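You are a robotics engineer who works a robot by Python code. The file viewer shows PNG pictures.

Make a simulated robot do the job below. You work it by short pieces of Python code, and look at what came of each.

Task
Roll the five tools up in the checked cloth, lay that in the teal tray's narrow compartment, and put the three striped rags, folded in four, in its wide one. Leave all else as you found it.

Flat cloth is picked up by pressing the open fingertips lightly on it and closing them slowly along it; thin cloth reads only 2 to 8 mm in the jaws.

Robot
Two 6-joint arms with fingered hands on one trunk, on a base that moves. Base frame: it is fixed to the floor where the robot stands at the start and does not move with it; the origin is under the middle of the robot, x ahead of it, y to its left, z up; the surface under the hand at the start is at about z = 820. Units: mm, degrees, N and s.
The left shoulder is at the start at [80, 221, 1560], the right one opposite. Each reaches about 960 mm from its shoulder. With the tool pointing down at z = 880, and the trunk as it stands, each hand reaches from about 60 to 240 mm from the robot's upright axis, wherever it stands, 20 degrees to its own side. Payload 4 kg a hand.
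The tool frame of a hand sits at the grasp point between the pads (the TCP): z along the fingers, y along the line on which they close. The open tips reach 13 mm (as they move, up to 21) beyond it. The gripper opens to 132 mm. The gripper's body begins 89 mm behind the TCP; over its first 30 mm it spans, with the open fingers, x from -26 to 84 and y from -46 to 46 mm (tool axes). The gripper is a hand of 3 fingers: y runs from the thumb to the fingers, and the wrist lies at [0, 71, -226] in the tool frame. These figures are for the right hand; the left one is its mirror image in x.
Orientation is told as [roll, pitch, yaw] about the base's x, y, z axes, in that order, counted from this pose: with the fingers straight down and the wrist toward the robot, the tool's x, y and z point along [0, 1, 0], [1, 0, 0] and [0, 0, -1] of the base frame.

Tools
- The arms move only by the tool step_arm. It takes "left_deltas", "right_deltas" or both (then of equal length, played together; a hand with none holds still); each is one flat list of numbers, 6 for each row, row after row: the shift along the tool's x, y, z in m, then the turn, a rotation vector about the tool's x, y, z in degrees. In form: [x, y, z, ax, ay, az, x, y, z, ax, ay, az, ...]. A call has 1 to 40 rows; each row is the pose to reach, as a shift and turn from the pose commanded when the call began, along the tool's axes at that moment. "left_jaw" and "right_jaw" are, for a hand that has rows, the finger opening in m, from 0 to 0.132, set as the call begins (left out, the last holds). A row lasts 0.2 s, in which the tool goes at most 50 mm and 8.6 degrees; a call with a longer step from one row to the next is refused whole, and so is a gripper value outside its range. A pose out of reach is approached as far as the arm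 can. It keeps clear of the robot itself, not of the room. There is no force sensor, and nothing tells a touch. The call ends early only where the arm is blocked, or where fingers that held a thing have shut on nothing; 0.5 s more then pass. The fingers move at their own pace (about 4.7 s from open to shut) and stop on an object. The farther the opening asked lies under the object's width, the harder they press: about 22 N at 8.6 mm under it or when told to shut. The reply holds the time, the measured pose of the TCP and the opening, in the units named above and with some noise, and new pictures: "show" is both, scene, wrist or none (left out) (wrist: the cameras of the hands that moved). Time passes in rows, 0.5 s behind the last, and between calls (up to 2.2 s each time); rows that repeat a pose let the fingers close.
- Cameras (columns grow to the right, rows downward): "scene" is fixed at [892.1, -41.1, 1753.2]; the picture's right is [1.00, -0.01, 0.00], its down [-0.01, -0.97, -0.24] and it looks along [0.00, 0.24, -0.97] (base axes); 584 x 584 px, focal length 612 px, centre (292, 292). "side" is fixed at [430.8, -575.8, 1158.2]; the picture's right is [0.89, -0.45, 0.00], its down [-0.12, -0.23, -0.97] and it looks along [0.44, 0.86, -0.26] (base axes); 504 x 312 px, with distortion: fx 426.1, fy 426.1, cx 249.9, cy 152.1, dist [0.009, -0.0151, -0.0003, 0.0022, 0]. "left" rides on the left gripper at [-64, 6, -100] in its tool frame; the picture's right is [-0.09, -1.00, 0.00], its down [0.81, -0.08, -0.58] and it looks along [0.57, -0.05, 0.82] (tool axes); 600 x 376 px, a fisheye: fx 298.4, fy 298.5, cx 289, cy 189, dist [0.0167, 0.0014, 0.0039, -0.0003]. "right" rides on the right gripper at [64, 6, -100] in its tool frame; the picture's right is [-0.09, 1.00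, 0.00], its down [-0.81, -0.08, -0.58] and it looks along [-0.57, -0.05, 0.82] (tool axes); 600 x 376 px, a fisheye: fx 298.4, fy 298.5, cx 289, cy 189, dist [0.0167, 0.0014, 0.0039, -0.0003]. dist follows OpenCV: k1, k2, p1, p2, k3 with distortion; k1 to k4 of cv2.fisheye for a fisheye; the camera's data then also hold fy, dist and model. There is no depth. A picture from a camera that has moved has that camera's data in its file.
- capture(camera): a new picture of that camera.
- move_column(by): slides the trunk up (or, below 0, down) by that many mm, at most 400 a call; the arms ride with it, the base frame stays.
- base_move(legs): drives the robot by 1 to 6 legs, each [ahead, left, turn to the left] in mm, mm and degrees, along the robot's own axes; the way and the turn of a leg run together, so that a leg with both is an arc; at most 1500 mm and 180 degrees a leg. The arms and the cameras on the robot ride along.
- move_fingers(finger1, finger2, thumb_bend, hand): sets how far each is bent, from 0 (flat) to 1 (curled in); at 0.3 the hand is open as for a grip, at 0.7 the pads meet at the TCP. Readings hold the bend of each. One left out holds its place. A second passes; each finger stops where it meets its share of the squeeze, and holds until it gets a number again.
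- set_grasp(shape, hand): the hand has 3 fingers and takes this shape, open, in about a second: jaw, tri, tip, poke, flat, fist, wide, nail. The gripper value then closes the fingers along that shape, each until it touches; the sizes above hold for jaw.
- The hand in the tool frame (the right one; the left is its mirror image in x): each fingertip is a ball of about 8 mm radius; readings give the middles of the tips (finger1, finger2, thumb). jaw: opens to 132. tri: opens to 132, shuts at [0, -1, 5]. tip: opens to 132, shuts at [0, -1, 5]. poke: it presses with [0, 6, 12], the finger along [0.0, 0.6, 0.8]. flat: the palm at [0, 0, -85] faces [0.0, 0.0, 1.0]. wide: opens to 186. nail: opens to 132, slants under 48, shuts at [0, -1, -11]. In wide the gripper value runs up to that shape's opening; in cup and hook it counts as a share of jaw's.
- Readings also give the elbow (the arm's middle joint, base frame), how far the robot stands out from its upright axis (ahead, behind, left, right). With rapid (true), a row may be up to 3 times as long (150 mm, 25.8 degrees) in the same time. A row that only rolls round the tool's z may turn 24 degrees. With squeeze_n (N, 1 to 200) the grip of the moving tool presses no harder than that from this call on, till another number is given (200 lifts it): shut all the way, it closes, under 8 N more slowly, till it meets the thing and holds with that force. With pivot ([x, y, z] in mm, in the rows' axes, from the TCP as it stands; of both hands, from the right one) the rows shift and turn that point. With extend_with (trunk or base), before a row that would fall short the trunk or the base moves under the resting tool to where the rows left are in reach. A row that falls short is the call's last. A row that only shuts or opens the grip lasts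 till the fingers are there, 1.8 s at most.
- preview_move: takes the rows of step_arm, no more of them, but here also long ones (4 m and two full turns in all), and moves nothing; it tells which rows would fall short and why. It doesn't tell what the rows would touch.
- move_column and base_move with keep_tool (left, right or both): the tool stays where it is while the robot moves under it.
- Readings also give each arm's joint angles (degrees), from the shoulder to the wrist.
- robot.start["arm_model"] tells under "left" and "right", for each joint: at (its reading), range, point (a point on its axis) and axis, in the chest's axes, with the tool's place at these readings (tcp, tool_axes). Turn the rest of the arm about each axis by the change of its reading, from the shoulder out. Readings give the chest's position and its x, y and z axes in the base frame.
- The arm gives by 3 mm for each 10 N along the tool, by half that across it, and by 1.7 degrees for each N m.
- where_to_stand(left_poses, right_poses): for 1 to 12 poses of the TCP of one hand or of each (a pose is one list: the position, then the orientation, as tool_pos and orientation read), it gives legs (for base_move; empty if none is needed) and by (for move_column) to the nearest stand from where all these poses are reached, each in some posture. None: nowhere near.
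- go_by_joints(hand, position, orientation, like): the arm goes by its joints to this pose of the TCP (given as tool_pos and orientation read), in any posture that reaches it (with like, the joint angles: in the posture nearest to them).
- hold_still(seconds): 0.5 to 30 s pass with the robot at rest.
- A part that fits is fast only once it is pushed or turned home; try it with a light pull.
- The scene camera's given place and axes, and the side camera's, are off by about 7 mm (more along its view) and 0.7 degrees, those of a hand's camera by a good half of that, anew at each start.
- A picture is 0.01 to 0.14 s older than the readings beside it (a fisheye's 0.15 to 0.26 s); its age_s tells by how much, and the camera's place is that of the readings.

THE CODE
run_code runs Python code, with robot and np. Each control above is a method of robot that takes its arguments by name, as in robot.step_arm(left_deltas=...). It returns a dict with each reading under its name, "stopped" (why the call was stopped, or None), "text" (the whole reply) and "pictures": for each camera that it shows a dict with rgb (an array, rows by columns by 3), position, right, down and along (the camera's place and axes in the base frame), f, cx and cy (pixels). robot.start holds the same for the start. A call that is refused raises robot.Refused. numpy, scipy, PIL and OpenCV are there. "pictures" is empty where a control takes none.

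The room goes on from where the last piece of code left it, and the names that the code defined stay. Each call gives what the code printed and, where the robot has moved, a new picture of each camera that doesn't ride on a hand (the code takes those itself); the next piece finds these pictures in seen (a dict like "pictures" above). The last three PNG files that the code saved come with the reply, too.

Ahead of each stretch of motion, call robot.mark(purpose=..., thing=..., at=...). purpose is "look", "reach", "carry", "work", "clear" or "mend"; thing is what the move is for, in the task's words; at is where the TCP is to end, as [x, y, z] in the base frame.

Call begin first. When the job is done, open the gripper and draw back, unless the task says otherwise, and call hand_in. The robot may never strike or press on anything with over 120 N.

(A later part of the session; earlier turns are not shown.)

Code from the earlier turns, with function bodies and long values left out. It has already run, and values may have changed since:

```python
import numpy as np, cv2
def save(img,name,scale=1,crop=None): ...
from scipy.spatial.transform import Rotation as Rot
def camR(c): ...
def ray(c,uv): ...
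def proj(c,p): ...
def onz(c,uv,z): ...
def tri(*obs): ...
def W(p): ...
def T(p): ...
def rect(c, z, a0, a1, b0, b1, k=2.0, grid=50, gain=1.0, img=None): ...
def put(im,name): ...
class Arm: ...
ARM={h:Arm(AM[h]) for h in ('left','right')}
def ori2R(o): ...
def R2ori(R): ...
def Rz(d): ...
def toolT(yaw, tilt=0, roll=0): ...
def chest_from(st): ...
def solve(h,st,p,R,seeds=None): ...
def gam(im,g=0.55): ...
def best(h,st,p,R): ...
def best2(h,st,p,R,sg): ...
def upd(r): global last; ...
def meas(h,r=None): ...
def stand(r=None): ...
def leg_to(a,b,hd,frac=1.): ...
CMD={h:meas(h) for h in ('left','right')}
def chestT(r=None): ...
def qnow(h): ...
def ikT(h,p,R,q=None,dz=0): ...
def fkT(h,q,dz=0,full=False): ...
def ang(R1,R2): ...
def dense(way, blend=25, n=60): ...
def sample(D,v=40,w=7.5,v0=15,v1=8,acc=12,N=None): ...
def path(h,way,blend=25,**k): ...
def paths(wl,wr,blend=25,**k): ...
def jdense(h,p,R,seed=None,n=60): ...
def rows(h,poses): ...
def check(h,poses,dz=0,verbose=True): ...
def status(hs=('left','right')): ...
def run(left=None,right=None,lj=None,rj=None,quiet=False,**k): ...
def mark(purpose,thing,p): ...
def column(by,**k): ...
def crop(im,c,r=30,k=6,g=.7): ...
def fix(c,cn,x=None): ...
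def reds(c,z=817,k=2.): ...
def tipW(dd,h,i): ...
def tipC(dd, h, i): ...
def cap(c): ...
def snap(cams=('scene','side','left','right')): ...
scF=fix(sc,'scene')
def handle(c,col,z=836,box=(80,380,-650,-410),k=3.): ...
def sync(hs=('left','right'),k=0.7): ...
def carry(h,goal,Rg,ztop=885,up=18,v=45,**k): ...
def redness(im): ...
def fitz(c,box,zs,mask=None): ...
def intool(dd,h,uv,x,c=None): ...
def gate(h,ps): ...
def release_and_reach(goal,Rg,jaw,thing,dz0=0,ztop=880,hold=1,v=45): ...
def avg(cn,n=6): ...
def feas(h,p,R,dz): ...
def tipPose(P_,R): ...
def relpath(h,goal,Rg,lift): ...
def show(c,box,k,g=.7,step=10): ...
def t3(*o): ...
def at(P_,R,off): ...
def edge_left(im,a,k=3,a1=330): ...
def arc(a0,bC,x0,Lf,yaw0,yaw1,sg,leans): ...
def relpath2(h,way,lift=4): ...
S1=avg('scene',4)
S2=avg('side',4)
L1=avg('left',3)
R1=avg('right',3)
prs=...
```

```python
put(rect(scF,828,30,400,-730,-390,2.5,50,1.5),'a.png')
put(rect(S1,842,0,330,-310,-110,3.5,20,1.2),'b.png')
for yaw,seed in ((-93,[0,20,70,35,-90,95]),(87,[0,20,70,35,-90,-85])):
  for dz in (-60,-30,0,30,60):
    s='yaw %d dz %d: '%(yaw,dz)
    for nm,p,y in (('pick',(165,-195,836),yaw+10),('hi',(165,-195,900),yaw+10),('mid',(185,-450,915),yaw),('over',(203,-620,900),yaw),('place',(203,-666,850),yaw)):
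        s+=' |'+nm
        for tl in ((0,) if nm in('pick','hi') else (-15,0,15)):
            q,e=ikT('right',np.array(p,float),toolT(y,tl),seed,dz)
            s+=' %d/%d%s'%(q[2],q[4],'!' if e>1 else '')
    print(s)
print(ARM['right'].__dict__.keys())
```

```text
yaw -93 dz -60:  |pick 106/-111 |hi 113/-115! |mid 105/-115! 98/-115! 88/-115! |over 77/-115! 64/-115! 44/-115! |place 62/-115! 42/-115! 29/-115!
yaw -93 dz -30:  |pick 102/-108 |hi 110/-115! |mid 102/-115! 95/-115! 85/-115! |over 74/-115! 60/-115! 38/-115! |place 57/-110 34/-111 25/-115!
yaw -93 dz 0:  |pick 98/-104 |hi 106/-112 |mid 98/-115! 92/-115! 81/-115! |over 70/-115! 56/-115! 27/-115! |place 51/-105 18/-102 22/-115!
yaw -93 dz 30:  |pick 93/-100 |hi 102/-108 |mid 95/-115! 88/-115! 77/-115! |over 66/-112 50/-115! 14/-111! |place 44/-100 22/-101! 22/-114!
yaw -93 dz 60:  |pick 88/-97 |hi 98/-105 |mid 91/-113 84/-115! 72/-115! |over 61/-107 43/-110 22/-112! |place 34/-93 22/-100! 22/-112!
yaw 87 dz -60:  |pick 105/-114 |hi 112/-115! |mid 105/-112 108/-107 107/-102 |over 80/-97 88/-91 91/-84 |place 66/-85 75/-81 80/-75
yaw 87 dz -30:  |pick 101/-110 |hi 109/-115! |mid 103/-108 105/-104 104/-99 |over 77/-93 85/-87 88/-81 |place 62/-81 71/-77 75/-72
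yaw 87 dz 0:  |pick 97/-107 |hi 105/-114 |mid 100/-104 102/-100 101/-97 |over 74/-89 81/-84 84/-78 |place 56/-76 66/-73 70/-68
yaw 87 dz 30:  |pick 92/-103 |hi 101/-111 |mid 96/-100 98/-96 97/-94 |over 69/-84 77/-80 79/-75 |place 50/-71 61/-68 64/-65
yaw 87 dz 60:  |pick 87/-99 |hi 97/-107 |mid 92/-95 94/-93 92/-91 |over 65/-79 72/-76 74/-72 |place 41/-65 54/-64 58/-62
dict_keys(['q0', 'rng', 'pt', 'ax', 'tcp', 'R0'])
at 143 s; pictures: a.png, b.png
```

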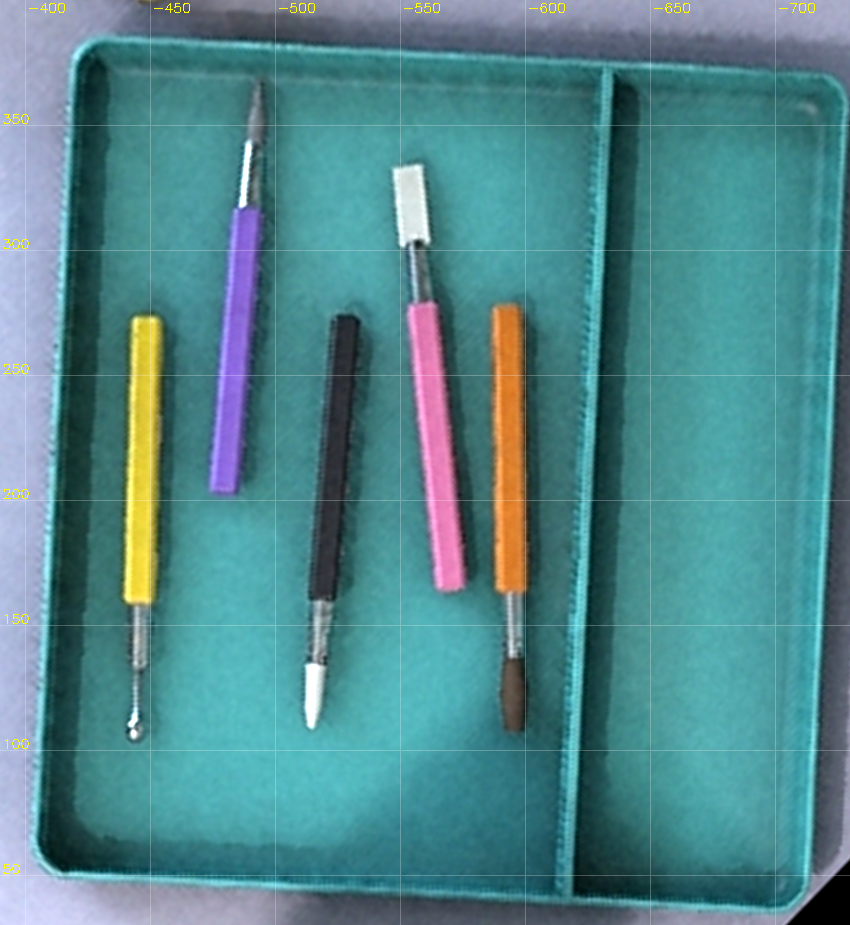

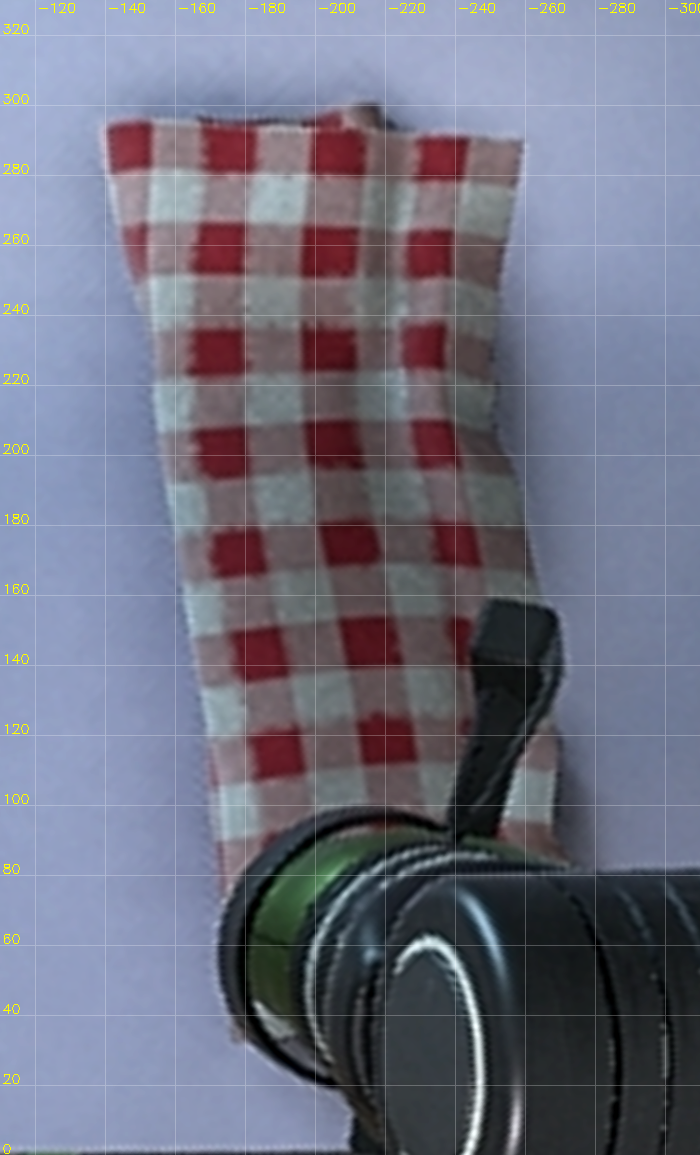

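```python
Rg=toolT(97,2)
p0,R0=CMD['right']
goal=np.array([166,-187,837.])
D=[]
for t in np.linspace(0,1,200):
    yaw=-100+197*min(1,t/0.9)
    s=min(1,t/0.88); s=s*s*(3-2*s)
    p=p0+(goal-p0)*s
    z=np.interp(t,[0,0.5,0.78,0.88,1],[885,885,880,868,837]); p[2]=z
    D.append((p,toolT(yaw,2*t)))
dp=p0-D[0][0]; rv=Rot.from_matrix(R0@D[0][1].T).as_rotvec()
D=[(a+dp*(1-t),Rot.from_rotvec(rv*(1-t)).as_matrix()@b) for (a,b),t in zip(D,np.linspace(0,1,200))]
ps=sample(D,v=30,w=8.2,v0=15,v1=5,acc=10)
gate('right',ps)
for p,R in ps[-10:]: print(p.round(1), np.degrees(np.arctan2(R[1,1],R[0,1])).round(0))
pv=robot.preview_move(right_deltas=rows('right',ps)); print(pv['text'])
```

```text
right rows 27 min margin 0 err 270.6 q end [ -26.    6.   96.  -43. -108.  -88.] elbow min 96 j6 -115..-108
Traceback (most recent call last):
  File "code76", line 14, in <module>
    gate('right',ps)
    ~~~~^^^^^^^^^^^^
  File "code29", line 3, in gate
    m,e=check(h,ps); assert e<1 and m>0.3,('path not in reach',m,e)
                            ^^^^^^^^^^^^^
AssertionError: ('path not in reach', np.float64(0.0), np.float64(270.5696743820707))
at 143 s; pictures: none, as the robot has not moved
```

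```python
print(ARM['right'].rng, qnow('right'))
seed=[0,20,95,20,-100,-85]
for z in (837,860,880):
  for yaw in (-100,-60,-30,0,30,60,97):
    q,e=ikT('right',np.array([150,-200,z]),toolT(yaw,0),[0,0,100,20,-100,-yaw])
    print(z,yaw,q.round(0),round(e,1))
D=jdense('right',np.array([166,-187,872.]),toolT(97,2),seed,n=21)
for p,R in D: print(p.round(0), R[:,2].round(2), np.degrees(np.arctan2(R[1,1],R[0,1])).round(0))
```

```text
[[-107.  107.]
 [ -66.  124.]
 [   2.  147.]
 [-164.  164.]
 [-115.  115.]
 [-172.  172.]] [  13.5  -10.1  121.9   43.3 -111.8   98.2]
837 -100 [ -3.  -1. 104.  40. -95. 105.] 0.0
837 -60 [  -5.    6.   96.   39. -115.   74.] 19.6
837 -30 [  -7.   11.   93.   29. -115.   47.] 103.9
837 0 [ -12.   13.   93.    8. -115.   12.] 165.0
837 30 [ -18.   12.   93.  -18. -115.  -28.] 145.7
837 60 [ -21.    9.   93.  -34. -115.  -59.] 69.8
837 97 [ -24.    3.  100.  -41. -108.  -89.] 0.0
860 -100 [ -3.  -0. 108.  40. -98. 108.] 0.0
860 -60 [  -5.    7.  100.   41. -115.   77.] 35.2
860 -30 [  -7.   11.   96.   31. -115.   50.] 125.5
860 0 [ -12.   13.   99.    9. -115.   13.] 197.3
860 30 [ -18.   13.   97.  -20. -115.  -30.] 173.4
860 60 [ -22.   10.   97.  -36. -115.  -62.] 88.4
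860 97 [ -24.    3.  103.  -42. -110.  -92.] 0.0
880 -100 [  -3.    0.  110.   40. -101.  110.] 0.0
880 -60 [  -4.    7.  102.   42. -115.   80.] 48.8
880 -30 [  -6.   12.  100.   33. -115.   53.] 144.3
880 0 [ -11.   14.  104.   10. -115.   14.] 228.3
880 30 [ -19.   14.  101.  -22. -115.  -32.] 198.6
880 60 [ -22.   10.  100.  -38. -115.  -65.] 104.4
880 97 [ -24.    4.  106.  -43. -113.  -94.] 0.0
[  70. -285.  885.] [ 0.  0. -1.] -100.0
[  87. -293.  880.] [ 0.1 -0.1 -1. ] -92.0
[ 105. -299.  876.] [ 0.2 -0.1 -1. ] -84.0
[ 123. -303.  875.] [ 0.2 -0.2 -0.9] -76.0
[ 140. -303.  874.] [ 0.3 -0.2 -0.9] -68.0
[ 156. -301.  875.] [ 0.4 -0.2 -0.9] -59.0
[ 171. -296.  876.] [ 0.5 -0.2 -0.9] -49.0
[ 184. -289.  876.] [ 0.5 -0.2 -0.8] -38.0
[ 195. -280.  877.] [ 0.6 -0.1 -0.8] -27.0
[ 204. -269.  877.] [ 0.6 -0.1 -0.8] -14.0
[ 211. -257.  877.] [ 0.6 -0.  -0.8] -2.0
[ 215. -244.  876.] [ 0.6  0.  -0.8] 11.0
[ 217. -232.  874.] [ 0.6  0.1 -0.8] 24.0
[ 216. -220.  872.] [ 0.5  0.1 -0.8] 35.0
[ 213. -210.  870.] [ 0.5  0.1 -0.9] 46.0
[ 208. -201.  867.] [ 0.4  0.2 -0.9] 55.0
[ 201. -194.  866.] [ 0.3  0.2 -0.9] 64.0
[ 193. -189.  865.] [ 0.3  0.1 -0.9] 73.0
[ 184. -187.  865.] [ 0.2  0.1 -1. ] 81.0
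[ 175. -186.  868.] [ 0.1  0.  -1. ] 89.0
[ 166. -187.  872.] [ 0. -0. -1.] 97.0
at 143 s; pictures: none, as the robot has not moved
```

```python
def tipsT(h,p,R,w):
    y=w/2+8
    return [p+R@np.array(o) for o in ([12,y,5],[-12,y,5],[0,-y,4])]
Rg=toolT(97,2); goal=np.array([166,-187,837.])
D=jdense('right',np.array([166,-187,872.]),Rg,seed,n=100)
D2=[]
for (p,R),t in zip(D,np.linspace(0,1,100)):
    b=np.sin(np.pi*t)
    q=p+np.array([-25*b,0,22*b])
    # lean a little more toward the robot in the middle
    R2=Rot.from_rotvec(np.array([0,-1,0])*np.radians(7*b)).as_matrix()@R
    D2.append((q,R2))
D2=D2[:-3]+dense([D2[-3],(np.array([166,-187,862.]),Rg),(goal,Rg)],blend=8,n=20)
ps=sample(D2,v=30,w=8.2,v0=15,v1=5,acc=10)
gate('right',ps)
for p,R in ps: 
    tp=np.array(tipsT('right',p,R,58)); print(p.round(0), np.degrees(np.arctan2(R[1,1],R[0,1])).round(0),'low tip',tp[tp[:,2].argmin()].round(0))
pv=robot.preview_move(right_deltas=rows('right',ps)); print(pv['text'])
```

```text
right rows 30 min margin 3 err 0.0 q end [ -26.    6.   96.  -43. -108.  -88.] elbow min 96 j6 -112..-107
[  75. -288.  884.] -97.0 low tip [  79. -252.  879.]
[  83. -293.  883.] -93.0 low tip [  85. -256.  877.]
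[  93. -298.  883.] -87.0 low tip [  92. -262.  874.]
[ 103. -301.  884.] -82.0 low tip [  99. -266.  872.]
[ 113. -303.  885.] -76.0 low tip [ 106. -269.  871.]
[ 123. -303.  887.] -70.0 low tip [ 113. -272.  871.]
[ 133. -302.  889.] -64.0 low tip [ 120. -273.  870.]
[ 143. -300.  891.] -57.0 low tip [ 127. -273.  870.]
[ 152. -296.  894.] -50.0 low tip [ 134. -272.  871.]
[ 160. -290.  896.] -43.0 low tip [ 141. -271.  871.]
[ 168. -284.  897.] -34.0 low tip [ 147. -268.  871.]
[ 174. -276.  899.] -25.0 low tip [ 152. -265.  871.]
[ 180. -268.  899.] -15.0 low tip [ 157. -261.  871.]
[ 185. -259.  899.] -4.0 low tip [ 161. -257.  870.]
[ 189. -250.  898.] 6.0 low tip [ 165. -253.  870.]
[ 191. -240.  897.] 17.0 low tip [ 168. -248.  869.]
[ 193. -231.  895.] 26.0 low tip [ 170. -244.  868.]
[ 193. -223.  892.] 35.0 low tip [ 172. -239.  867.]
[ 193. -215.  889.] 43.0 low tip [ 173. -235.  866.]
[ 192. -208.  886.] 50.0 low tip [ 174. -232.  865.]
[ 190. -201.  883.] 57.0 low tip [ 174. -229.  864.]
[ 187. -196.  880.] 63.0 low tip [ 174. -226.  863.]
[ 184. -192.  877.] 69.0 low tip [ 173. -224.  862.]
[ 181. -189.  874.] 75.0 low tip [ 173. -223.  863.]
[ 177. -187.  872.] 81.0 low tip [ 172. -223.  863.]
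[ 173. -186.  871.] 86.0 low tip [ 172. -223.  864.]
[ 169. -186.  871.] 92.0 low tip [ 157. -149.  866.]
[ 166. -187.  860.] 97.0 low tip [ 150. -152.  854.]
[ 166. -187.  844.] 97.0 low tip [ 150. -152.  838.]
[ 166. -187.  837.] 97.0 low tip [ 150. -152.  831.]
right hand would fall short: row 26 (row 26: joint 5 at its end (1 is at the shoulder); short by 5.0 mm and 347.0 degrees; another posture of the arm reaches the last pose; with extend_with the robot looks for a place from which the rows are in reach)
right fingertips at the last pose, as now bent (base frame): [[663.0, 256.0, 830.0], [679.0, 275.0, 830.0], [731.0, 216.0, 834.0]]
at 143 s; pictures: scene, side
```

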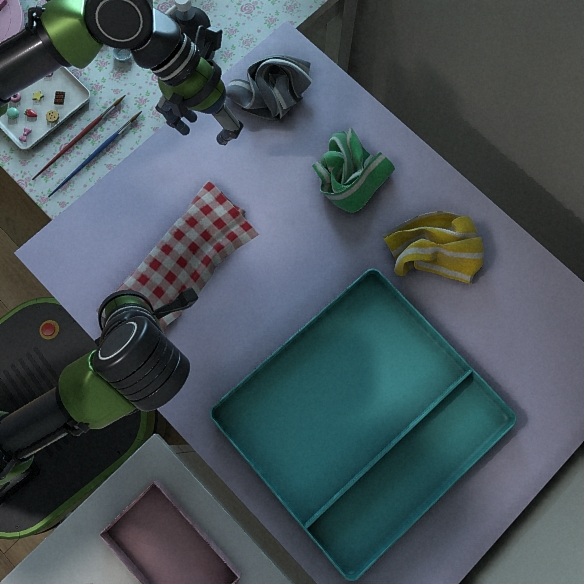

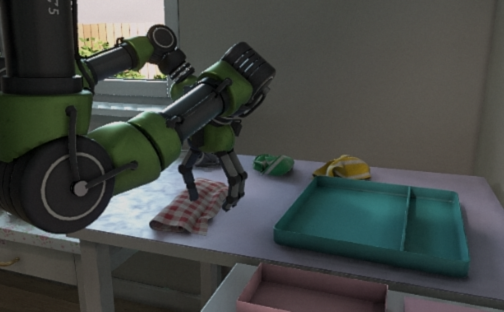

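```python
_rows0=rows
def rows(h,ps):
    r=np.array(_rows0(h,ps),float).reshape(-1,6)
    prev=np.zeros(3)
    for i in range(len(r)):
        v=r[i,3:]; n=np.linalg.norm(v)
        if n>90:
            alt=v*(n-360)/n
            if np.linalg.norm(alt-prev)<np.linalg.norm(v-prev): r[i,3:]=alt
        prev=r[i,3:].copy()
    return [float(x) for x in r.ravel()]
pv=robot.preview_move(right_deltas=rows('right',ps)); print(pv['text'])
print(np.array(rows('right',ps)).reshape(-1,6)[-8:].round(3))
```

```text
every row is in reach
right fingertips at the last pose, as now bent (base frame): [[663.0, 256.0, 830.0], [679.0, 275.0, 830.0], [731.0, 216.0, 834.0]]
[[   0.1   -0.1    0.   -26.7   21.5 -163.5]
 [   0.1   -0.1    0.   -22.9   17.4 -171.1]
 [   0.1   -0.1    0.   -18.3   12.8 -178.4]
 [   0.1   -0.1    0.   -13.     7.6 -185.3]
 [   0.1   -0.1    0.    -6.8    2.  -191.7]
 [   0.1   -0.1    0.    -0.9   -3.1 -196.7]
 [   0.1   -0.1    0.    -0.5   -3.4 -197. ]
 [   0.1   -0.1    0.    -0.5   -3.4 -197. ]]
at 143 s; pictures: scene, side
```

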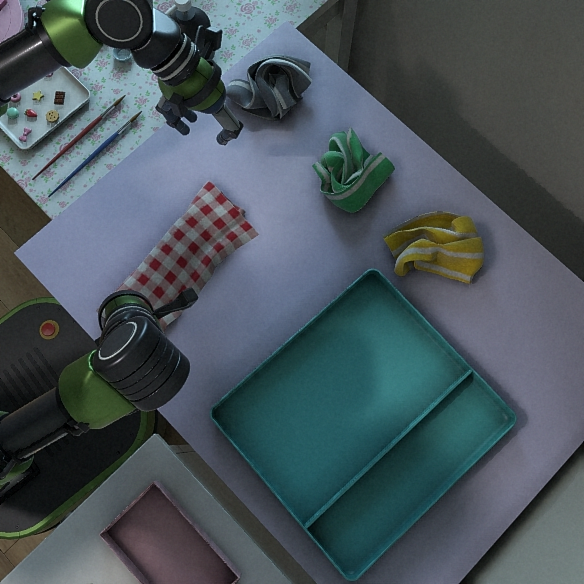

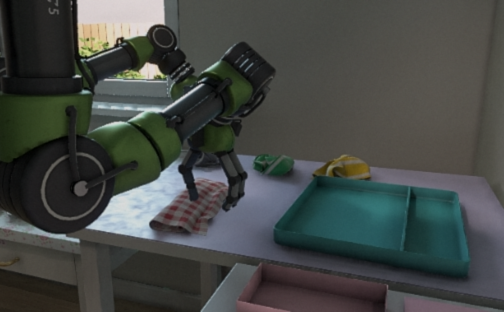

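```python
mark('reach','the roll of tools in the checked cloth',goal)
r=run(right=ps[:28],squeeze_n=8)
R1=avg('right',3)
im=gam(R1['rgb'],0.7).copy()
im=cv2.resize(im,None,fx=2,fy=2,interpolation=cv2.INTER_CUBIC)
for t_ in tipsT('right',goal,Rg,60):
    u=proj(R1,W(np.array([t_])))[0]*2; cv2.circle(im,(int(u[0]),int(u[1])),12,(255,255,0),1)
put(im,'r1.png')
```

```text
right pos [ 166.6 -186.   860. ] err [ 0.4  1.  -0.1] ang err 0.2 w 60.1 tips [[11.9, 38.4, 5.2], [-12.1, 37.9, 5.2], [-0.4, -38.7, 4.6]] q [ -26.    6.  100.  -44. -111.  -90.]
t 148.6 stopped None chest z 1395.1
wall 5
Traceback (most recent call last):
  File "code80", line 7, in <module>
    u=proj(R1,W(np.array([t_])))[0]*2; cv2.circle(im,(int(u[0]),int(u[1])),12,(255,255,0),1)
                                                          ~^^^
IndexError: invalid index to scalar variable.
at 149 s; pictures: scene, side
```

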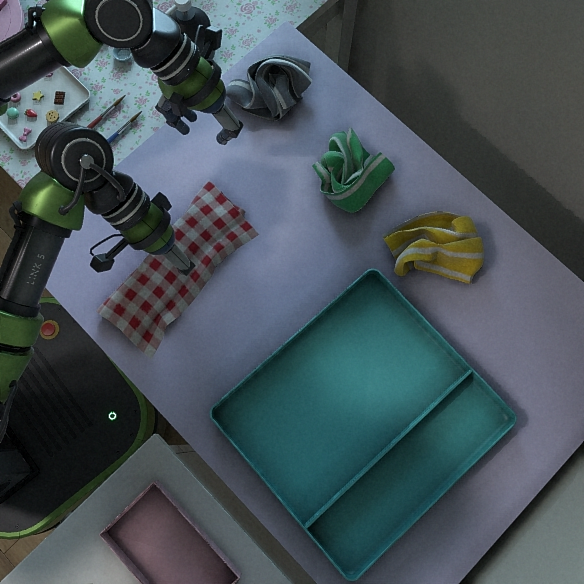

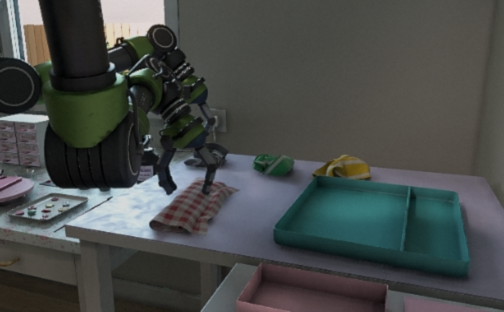

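```python
def ov(c,pts,name,k=2,g=0.7,rad=10):
    im=cv2.resize(gam(c['rgb'],g).copy(),None,fx=k,fy=k,interpolation=cv2.INTER_CUBIC)
    for t_ in pts:
        u=np.array(proj(c,W(np.array([t_],float)))).reshape(-1)*k; cv2.circle(im,(int(u[0]),int(u[1])),rad,(255,255,0),1)
    put(im,name)
ov(R1,tipsT('right',goal,Rg,60),'r1.png')
S1=avg('scene',4)
put(rect(S1,836,0,330,-310,-110,3.5,20,1.2),'b.png')
```

```text
at 149 s; pictures: r1.png, b.png
```

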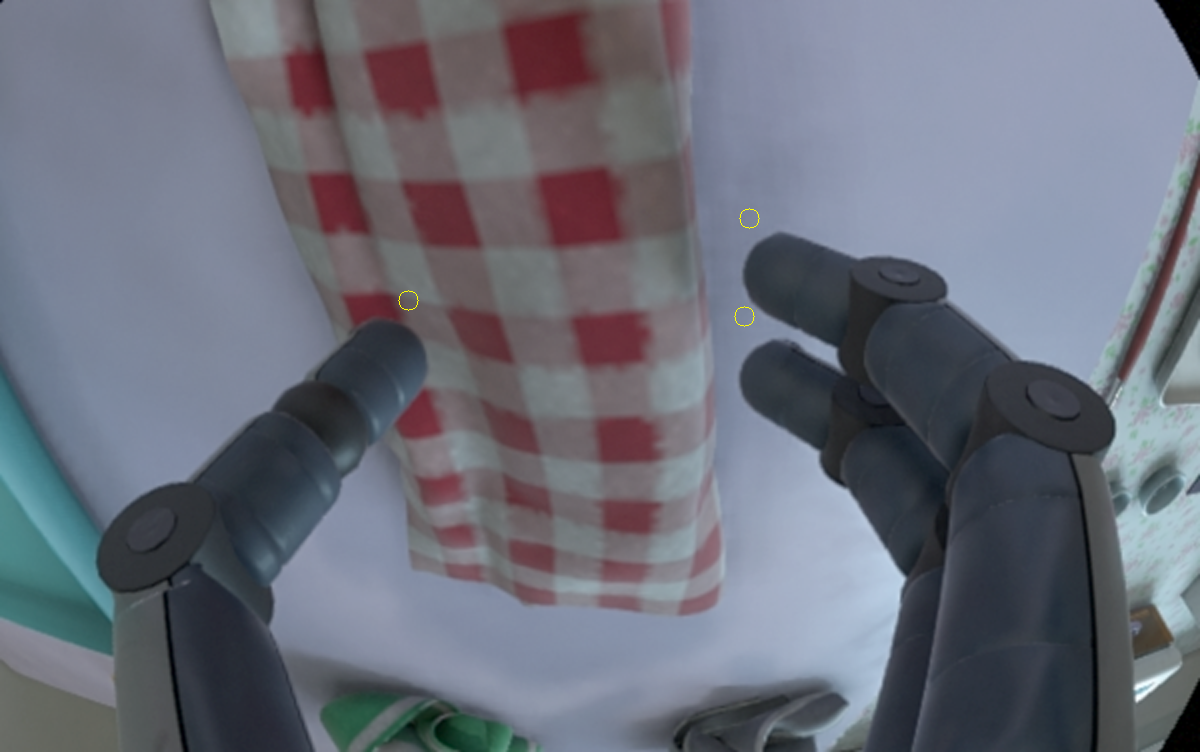

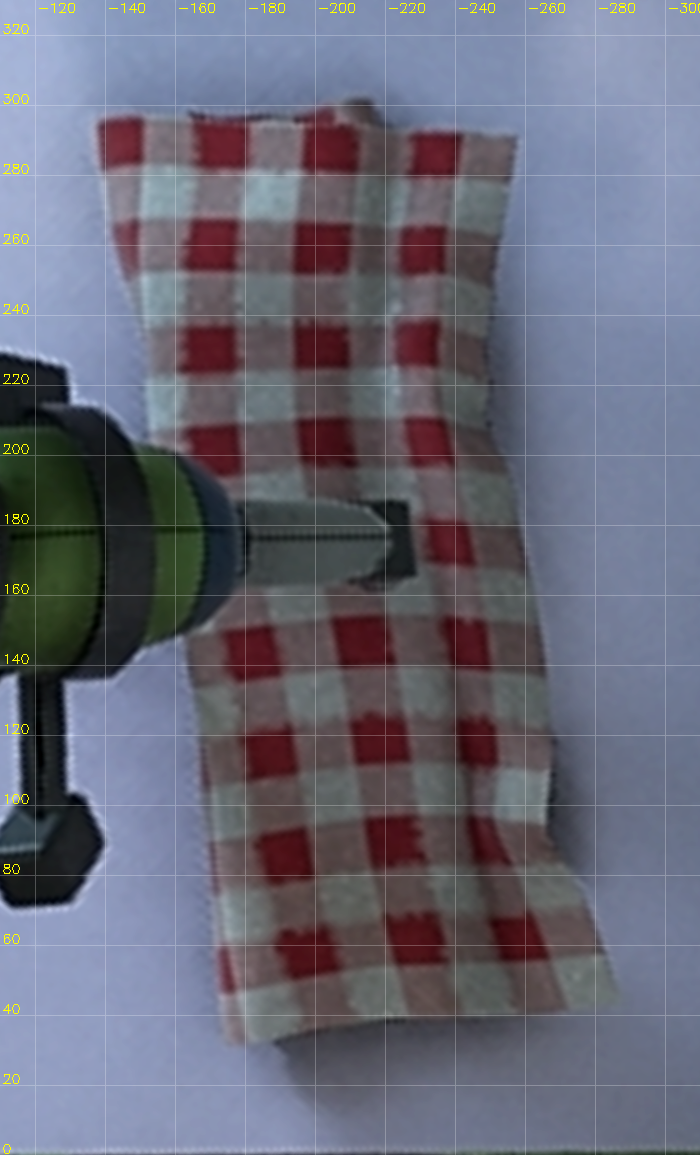

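```python
def sweep(c1,c2,a0,a1,b0,b1,zs,k=1.5,win=(9,9),feat=None):
    feat=feat or (lambda im: np.log(im[...,1].astype(np.float32)+8)-np.log(im[...,0].astype(np.float32)+8))
    sc=[]
    for z in zs:
        A=feat(rect(c1,z,a0,a1,b0,b1,k,0)); B=feat(rect(c2,z,a0,a1,b0,b1,k,0))
        bl=lambda x: cv2.GaussianBlur(x,(0,0),win[1]*k/2,sigmaY=win[0]*k/2)
        A=cv2.GaussianBlur(A,(0,0),k*0.8); B=cv2.GaussianBlur(B,(0,0),k*1.2)
        ma,mb=bl(A),bl(B)
        sc.append((bl(A*B)-ma*mb)/np.sqrt((bl(A*A)-ma*ma+1e-5)*(bl(B*B)-mb*mb+1e-5)))
    sc=np.array(sc); return np.array(zs)[sc.argmax(0)],sc.max(0)
Z,Q=sweep(S1,R1,90,160,-270,-160,np.arange(820,856,.5),k=2,win=(12,7))
for a in (100,115,130,145):
    i=int((160-a)*2); print(a,' '.join('%d:%.0f'%(b,Z[i,int((-160-b)*2)]) for b in range(-170,-266,-6)))
put(np.hstack([rect(S1,836,60,220,-280,-140,4,20,1.3),rect(R1,836,60,220,-280,-140,4,20,1.3)]),'b.png')
```

```text
100 -170:842 -176:847 -182:852 -188:850 -194:854 -200:853 -206:846 -212:844 -218:848 -224:856 -230:838 -236:830 -242:856 -248:850 -254:856 -260:856
115 -170:844 -176:848 -182:852 -188:852 -194:850 -200:849 -206:846 -212:842 -218:842 -224:838 -230:836 -236:856 -242:830 -248:828 -254:828 -260:829
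130 -170:847 -176:850 -182:850 -188:850 -194:848 -200:848 -206:844 -212:843 -218:842 -224:838 -230:835 -236:831 -242:830 -248:829 -254:841 -260:828
145 -170:846 -176:848 -182:848 -188:848 -194:848 -200:844 -206:842 -212:842 -218:838 -224:836 -230:831 -236:830 -242:830 -248:828 -254:838 -260:824
at 149 s; pictures: b.png
```

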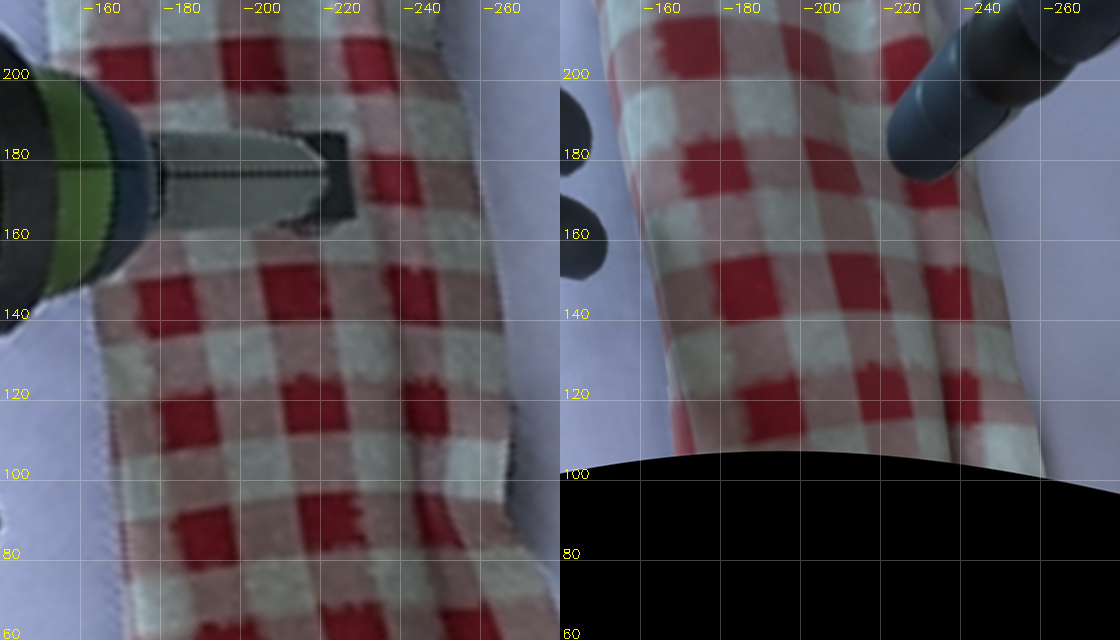

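```python
goal=np.array([166,-190.5,837.])
mark('reach','the roll of tools in the checked cloth',goal)
ps=path('right',[(np.array([166,-190.5,855.]),Rg),(goal,Rg)],blend=3,v=9,v0=4,v1=4,acc=4)
gate('right',ps)
r=run(right=ps,rj=68)
r=run(right=[(goal,Rg)]*7,rj=0,squeeze_n=8)
R1=avg('right',3); ov(R1,[],'r1.png')
put(show(avg('side',3),(130,150,260,250),8,0.7,10),'s2.png')
```

```text
right rows 4 min margin 5 err 0.0 q end [ -26.    6.   96.  -43. -108.  -88.] elbow min 96 j6 -110..-108
right pos [ 166.  -190.2  836.6] err [ 0.   0.3 -0.4] ang err 0.3 w 67.5 tips [[11.4, 40.6, 5.2], [-11.8, 41.9, 5.4], [-1.1, -43.1, 3.8]] q [ -26.    5.   97.  -43. -108.  -88.]
t 149.8 stopped None chest z 1395.1
wall 5
right pos [ 166.1 -190.   837.2] err [0.1 0.5 0.2] ang err 0.2 w 33.7 tips [[11.3, 22.6, 5.6], [-12.3, 23.8, 4.7], [-0.6, -27.4, 4.3]] q [ -26.    5.   97.  -44. -108.  -88.]
t 153.3 stopped None chest z 1395.1
wall 42
at 157 s; pictures: scene, side, r1.png, s2.png
```

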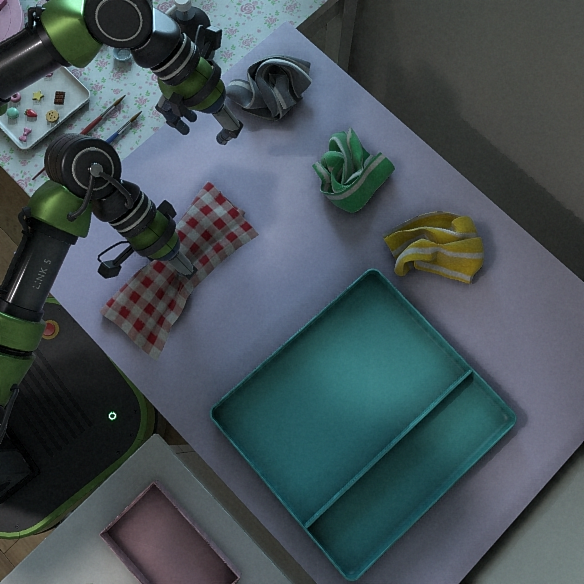

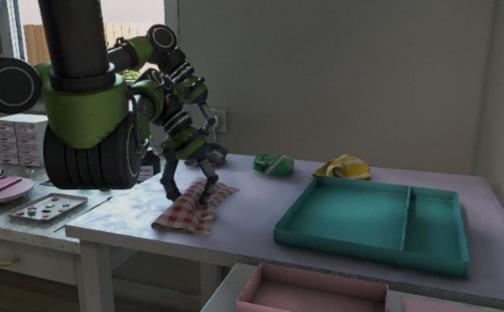

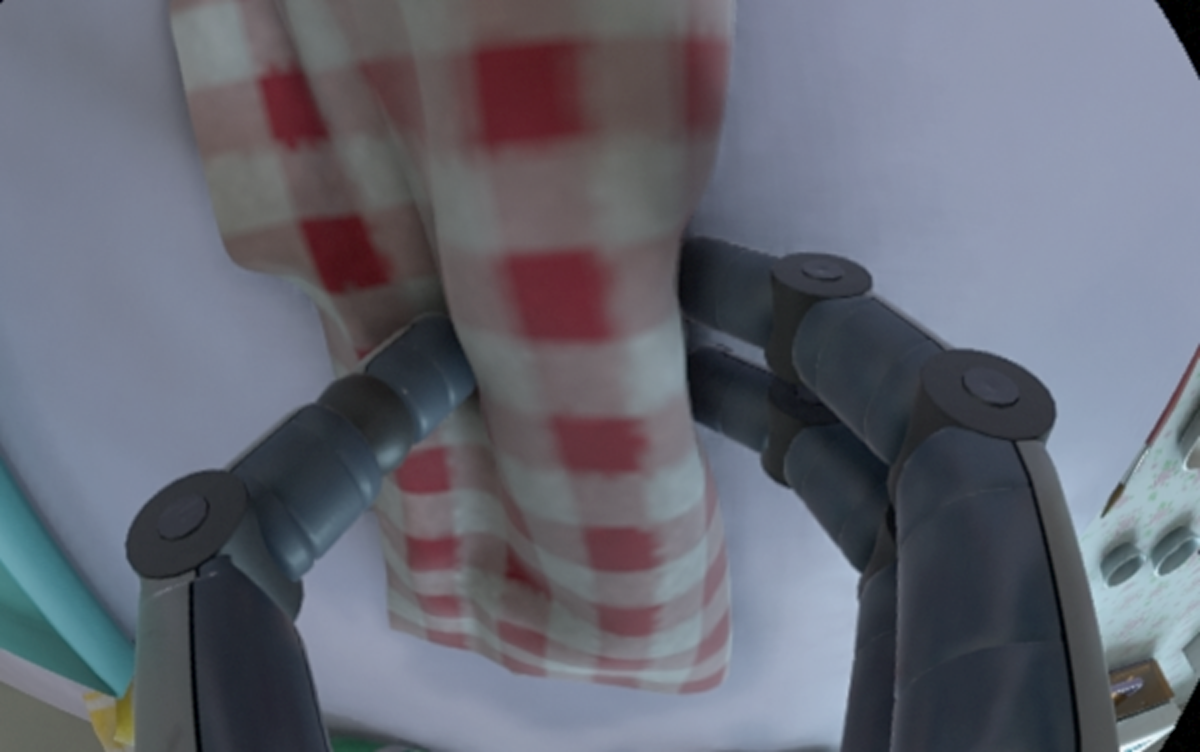

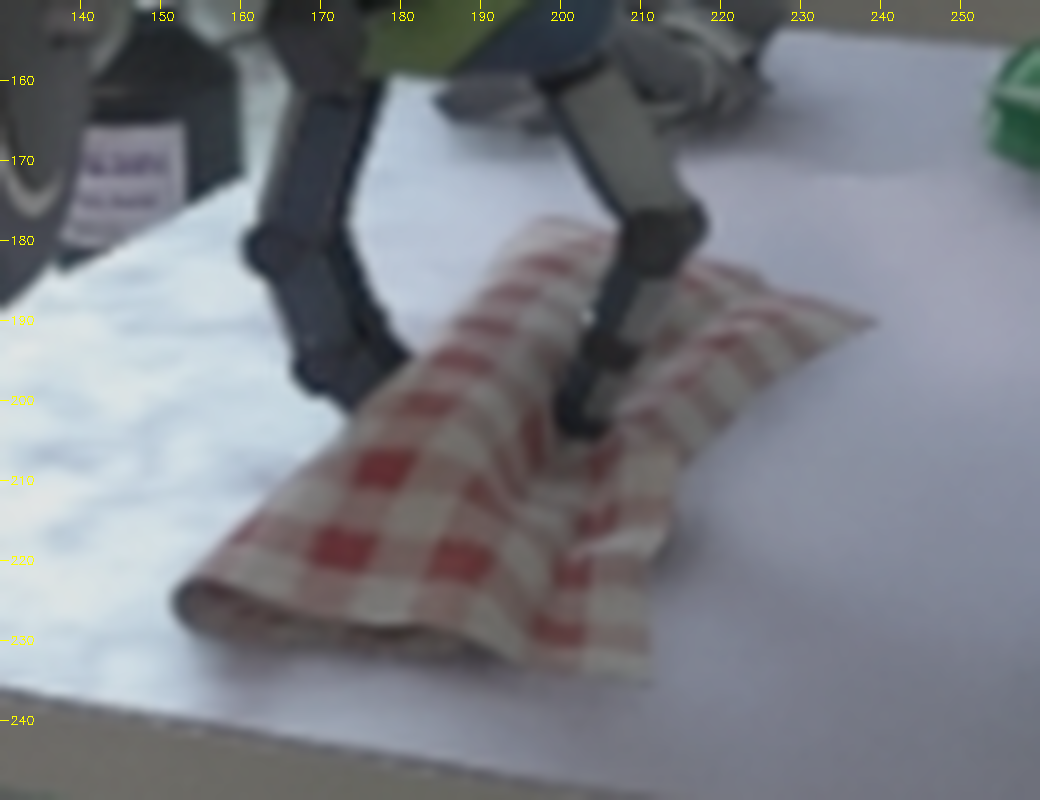

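```python
mark('carry','the roll of tools in the checked cloth',(203,-666,848))
ps=path('right',[(np.array([166,-190.5,862.]),Rg),(np.array([170,-235,890.]),toolT(94,2))],blend=15,v=16,v0=5,v1=8,acc=4)
gate('right',ps)
r=run(right=ps)
R1=avg('right',3); ov(R1,[],'r1.png')
put(show(avg('side',3),(130,140,280,250),7,0.7,10),'s2.png')
```

```text
right rows 8 min margin 3 err 0.0 q end [ -19.    6.  104.  -45. -112.  -97.] elbow min 97 j6 -112..-108
right pos [ 169.8 -234.9  890. ] err [-0.2  0.1  0. ] ang err 0.2 w 17.3 tips [[11.6, 9.9, 2.7], [-11.9, 13.7, 5.1], [-0.2, -16.3, 1.4]] q [ -20.    6.  106.  -46. -112.  -97.]
t 160.2 stopped None chest z 1395.1
wall 32
at 164 s; pictures: scene, side, r1.png, s2.png
```

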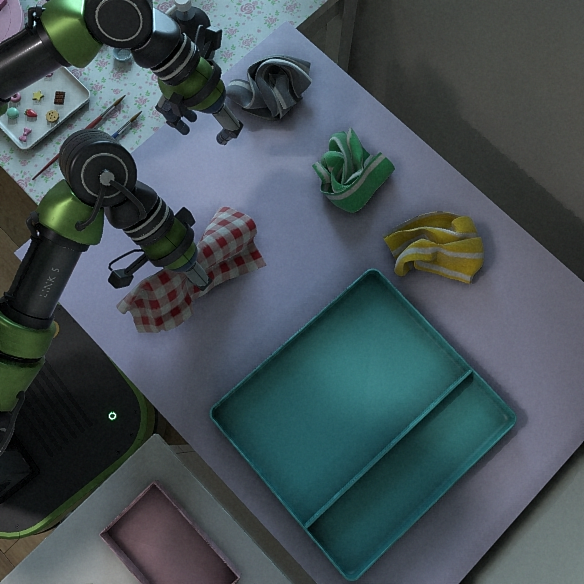

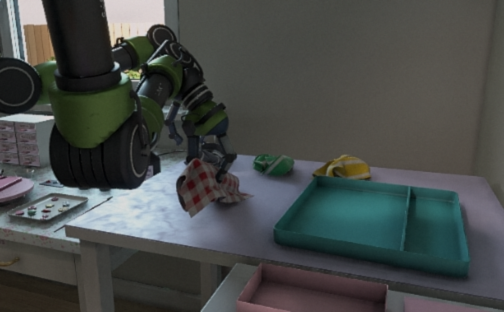

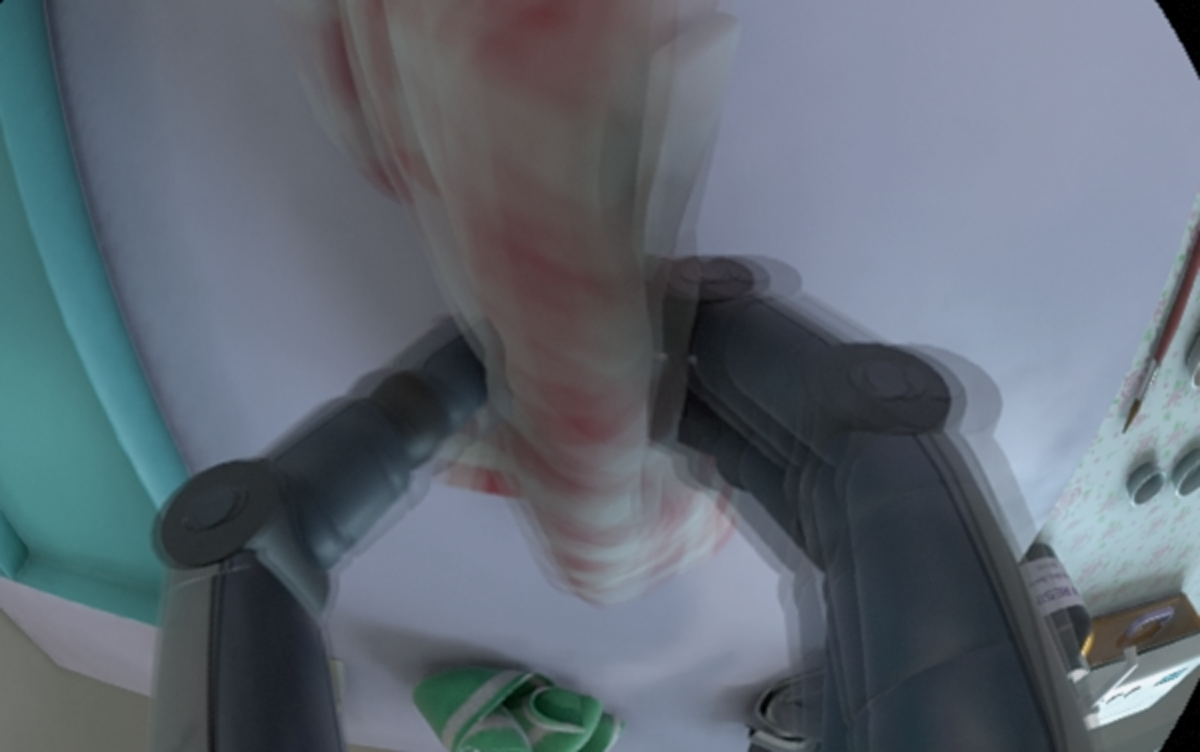

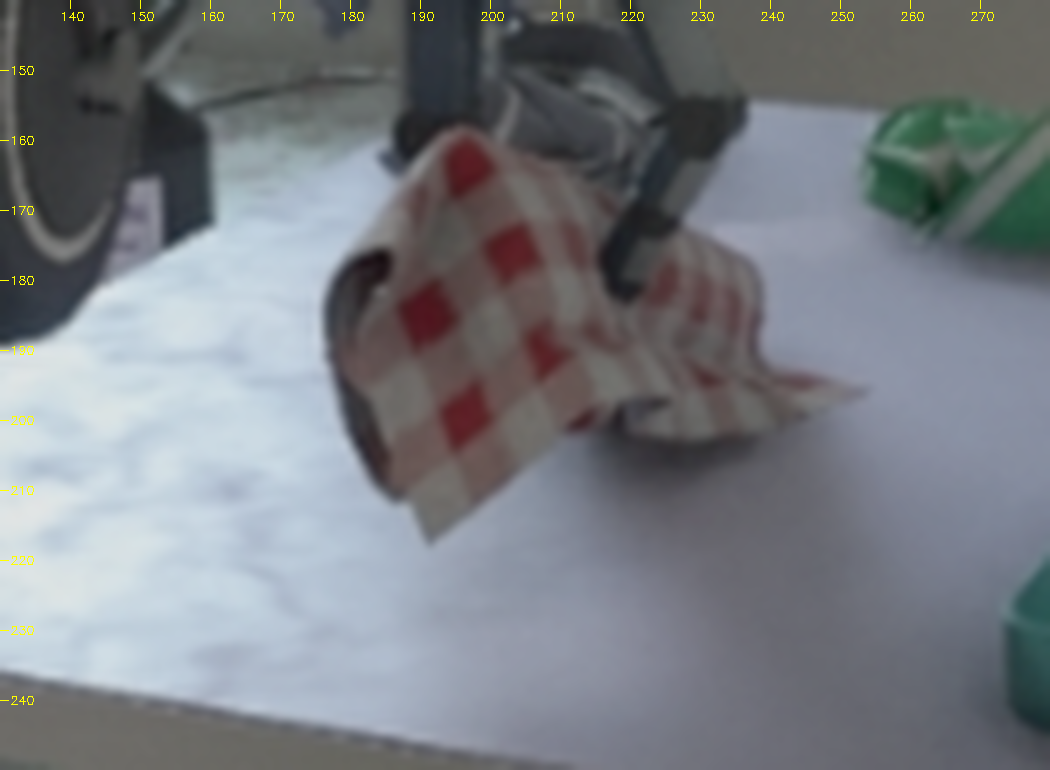

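```python
S1=avg('scene',4); S2=avg('side',4); L1=avg('left',3); R1=avg('right',3)
ov(R1,[],'r1.png'); ov(L1,[],'l1.png')
put(np.hstack([show(S2,(150,140,280,250),6,0.7,10),cv2.resize(show(S1,(100,190,290,350),4,0.7,10),(784,660))]),'s2.png')
print(R1.keys()); 
print({k:v for k,v in R1.items() if k not in('rgb',)})
```

```text
dict_keys(['position', 'right', 'down', 'along', 'f', 'cx', 'cy', 'fy', 'dist', 'model', 'age_s', 'rgb', 'raw'])
{'position': array([690.8, 171.9, 979.2]), 'right': array([-0.7,  0.7, -0. ]), 'down': array([0.6, 0.6, 0.6]), 'along': array([ 0.4,  0.4, -0.8]), 'f': 298.4, 'cx': 289.0, 'cy': 189.0, 'fy': 298.5, 'dist': array([ 0.,  0.,  0., -0.]), 'model': 'fisheye', 'age_s': 0.233, 'raw': {'position': array([685.2, 168.5, 988.7]), 'right': array([-0.7,  0.7, -0. ]), 'down': array([0.6, 0.6, 0.6]), 'along': array([ 0.4,  0.4, -0.8]), 'f': 298.4, 'cx': 289.0, 'cy': 189.0, 'fy': 298.5, 'dist': array([ 0.,  0.,  0., -0.]), 'model': 'fisheye', 'age_s': 0.233, 'rgb': array([[[ 0,  5,  7],
        [ 6, 30, 34],
        [27, 58, 64],
        ...,
        [ 0,  0,  0],
        [ 0,  0,  0],
        [ 0,  0,  0]],

       [[ 4, 30, 34],
        [25, 56, 61],
        [26, 61, 67],
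        ...,
        [ 0,  0,  0],
        [ 0,  0,  0],
        [ 0,  0,  0]],

       [[26, 60, 66],
        [28, 63, 70],
        [25, 61, 68],
        ...,
        [ 0,  0,  0],
        [ 0,  1,  1],
        [ 1,  1,  1]],

       ...,

       [[71, 73, 69],
        [70, 73, 68],
        [71, 73, 67],
        ...,
        [ 0,  0,  0],
        [ 0,  0,  0],
        [ 0,  0,  0]],

       [[70, 73, 69],
        [69, 72, 67],
        [70, 73, 67],
        ...,
        [ 0,  0,  0],
        [ 0,  0,  0],
        [ 0,  0,  0]],

       [[70, 74, 70],
        [69, 72, 67],
        [70, 74, 68],
        ...,
        [ 1,  1,  2],
        [ 2,  2,  2],
        [ 0,  0,  0]]], shape=(376, 600, 3), dtype=uint8)}}
at 164 s; pictures: r1.png, l1.png, s2.png
```

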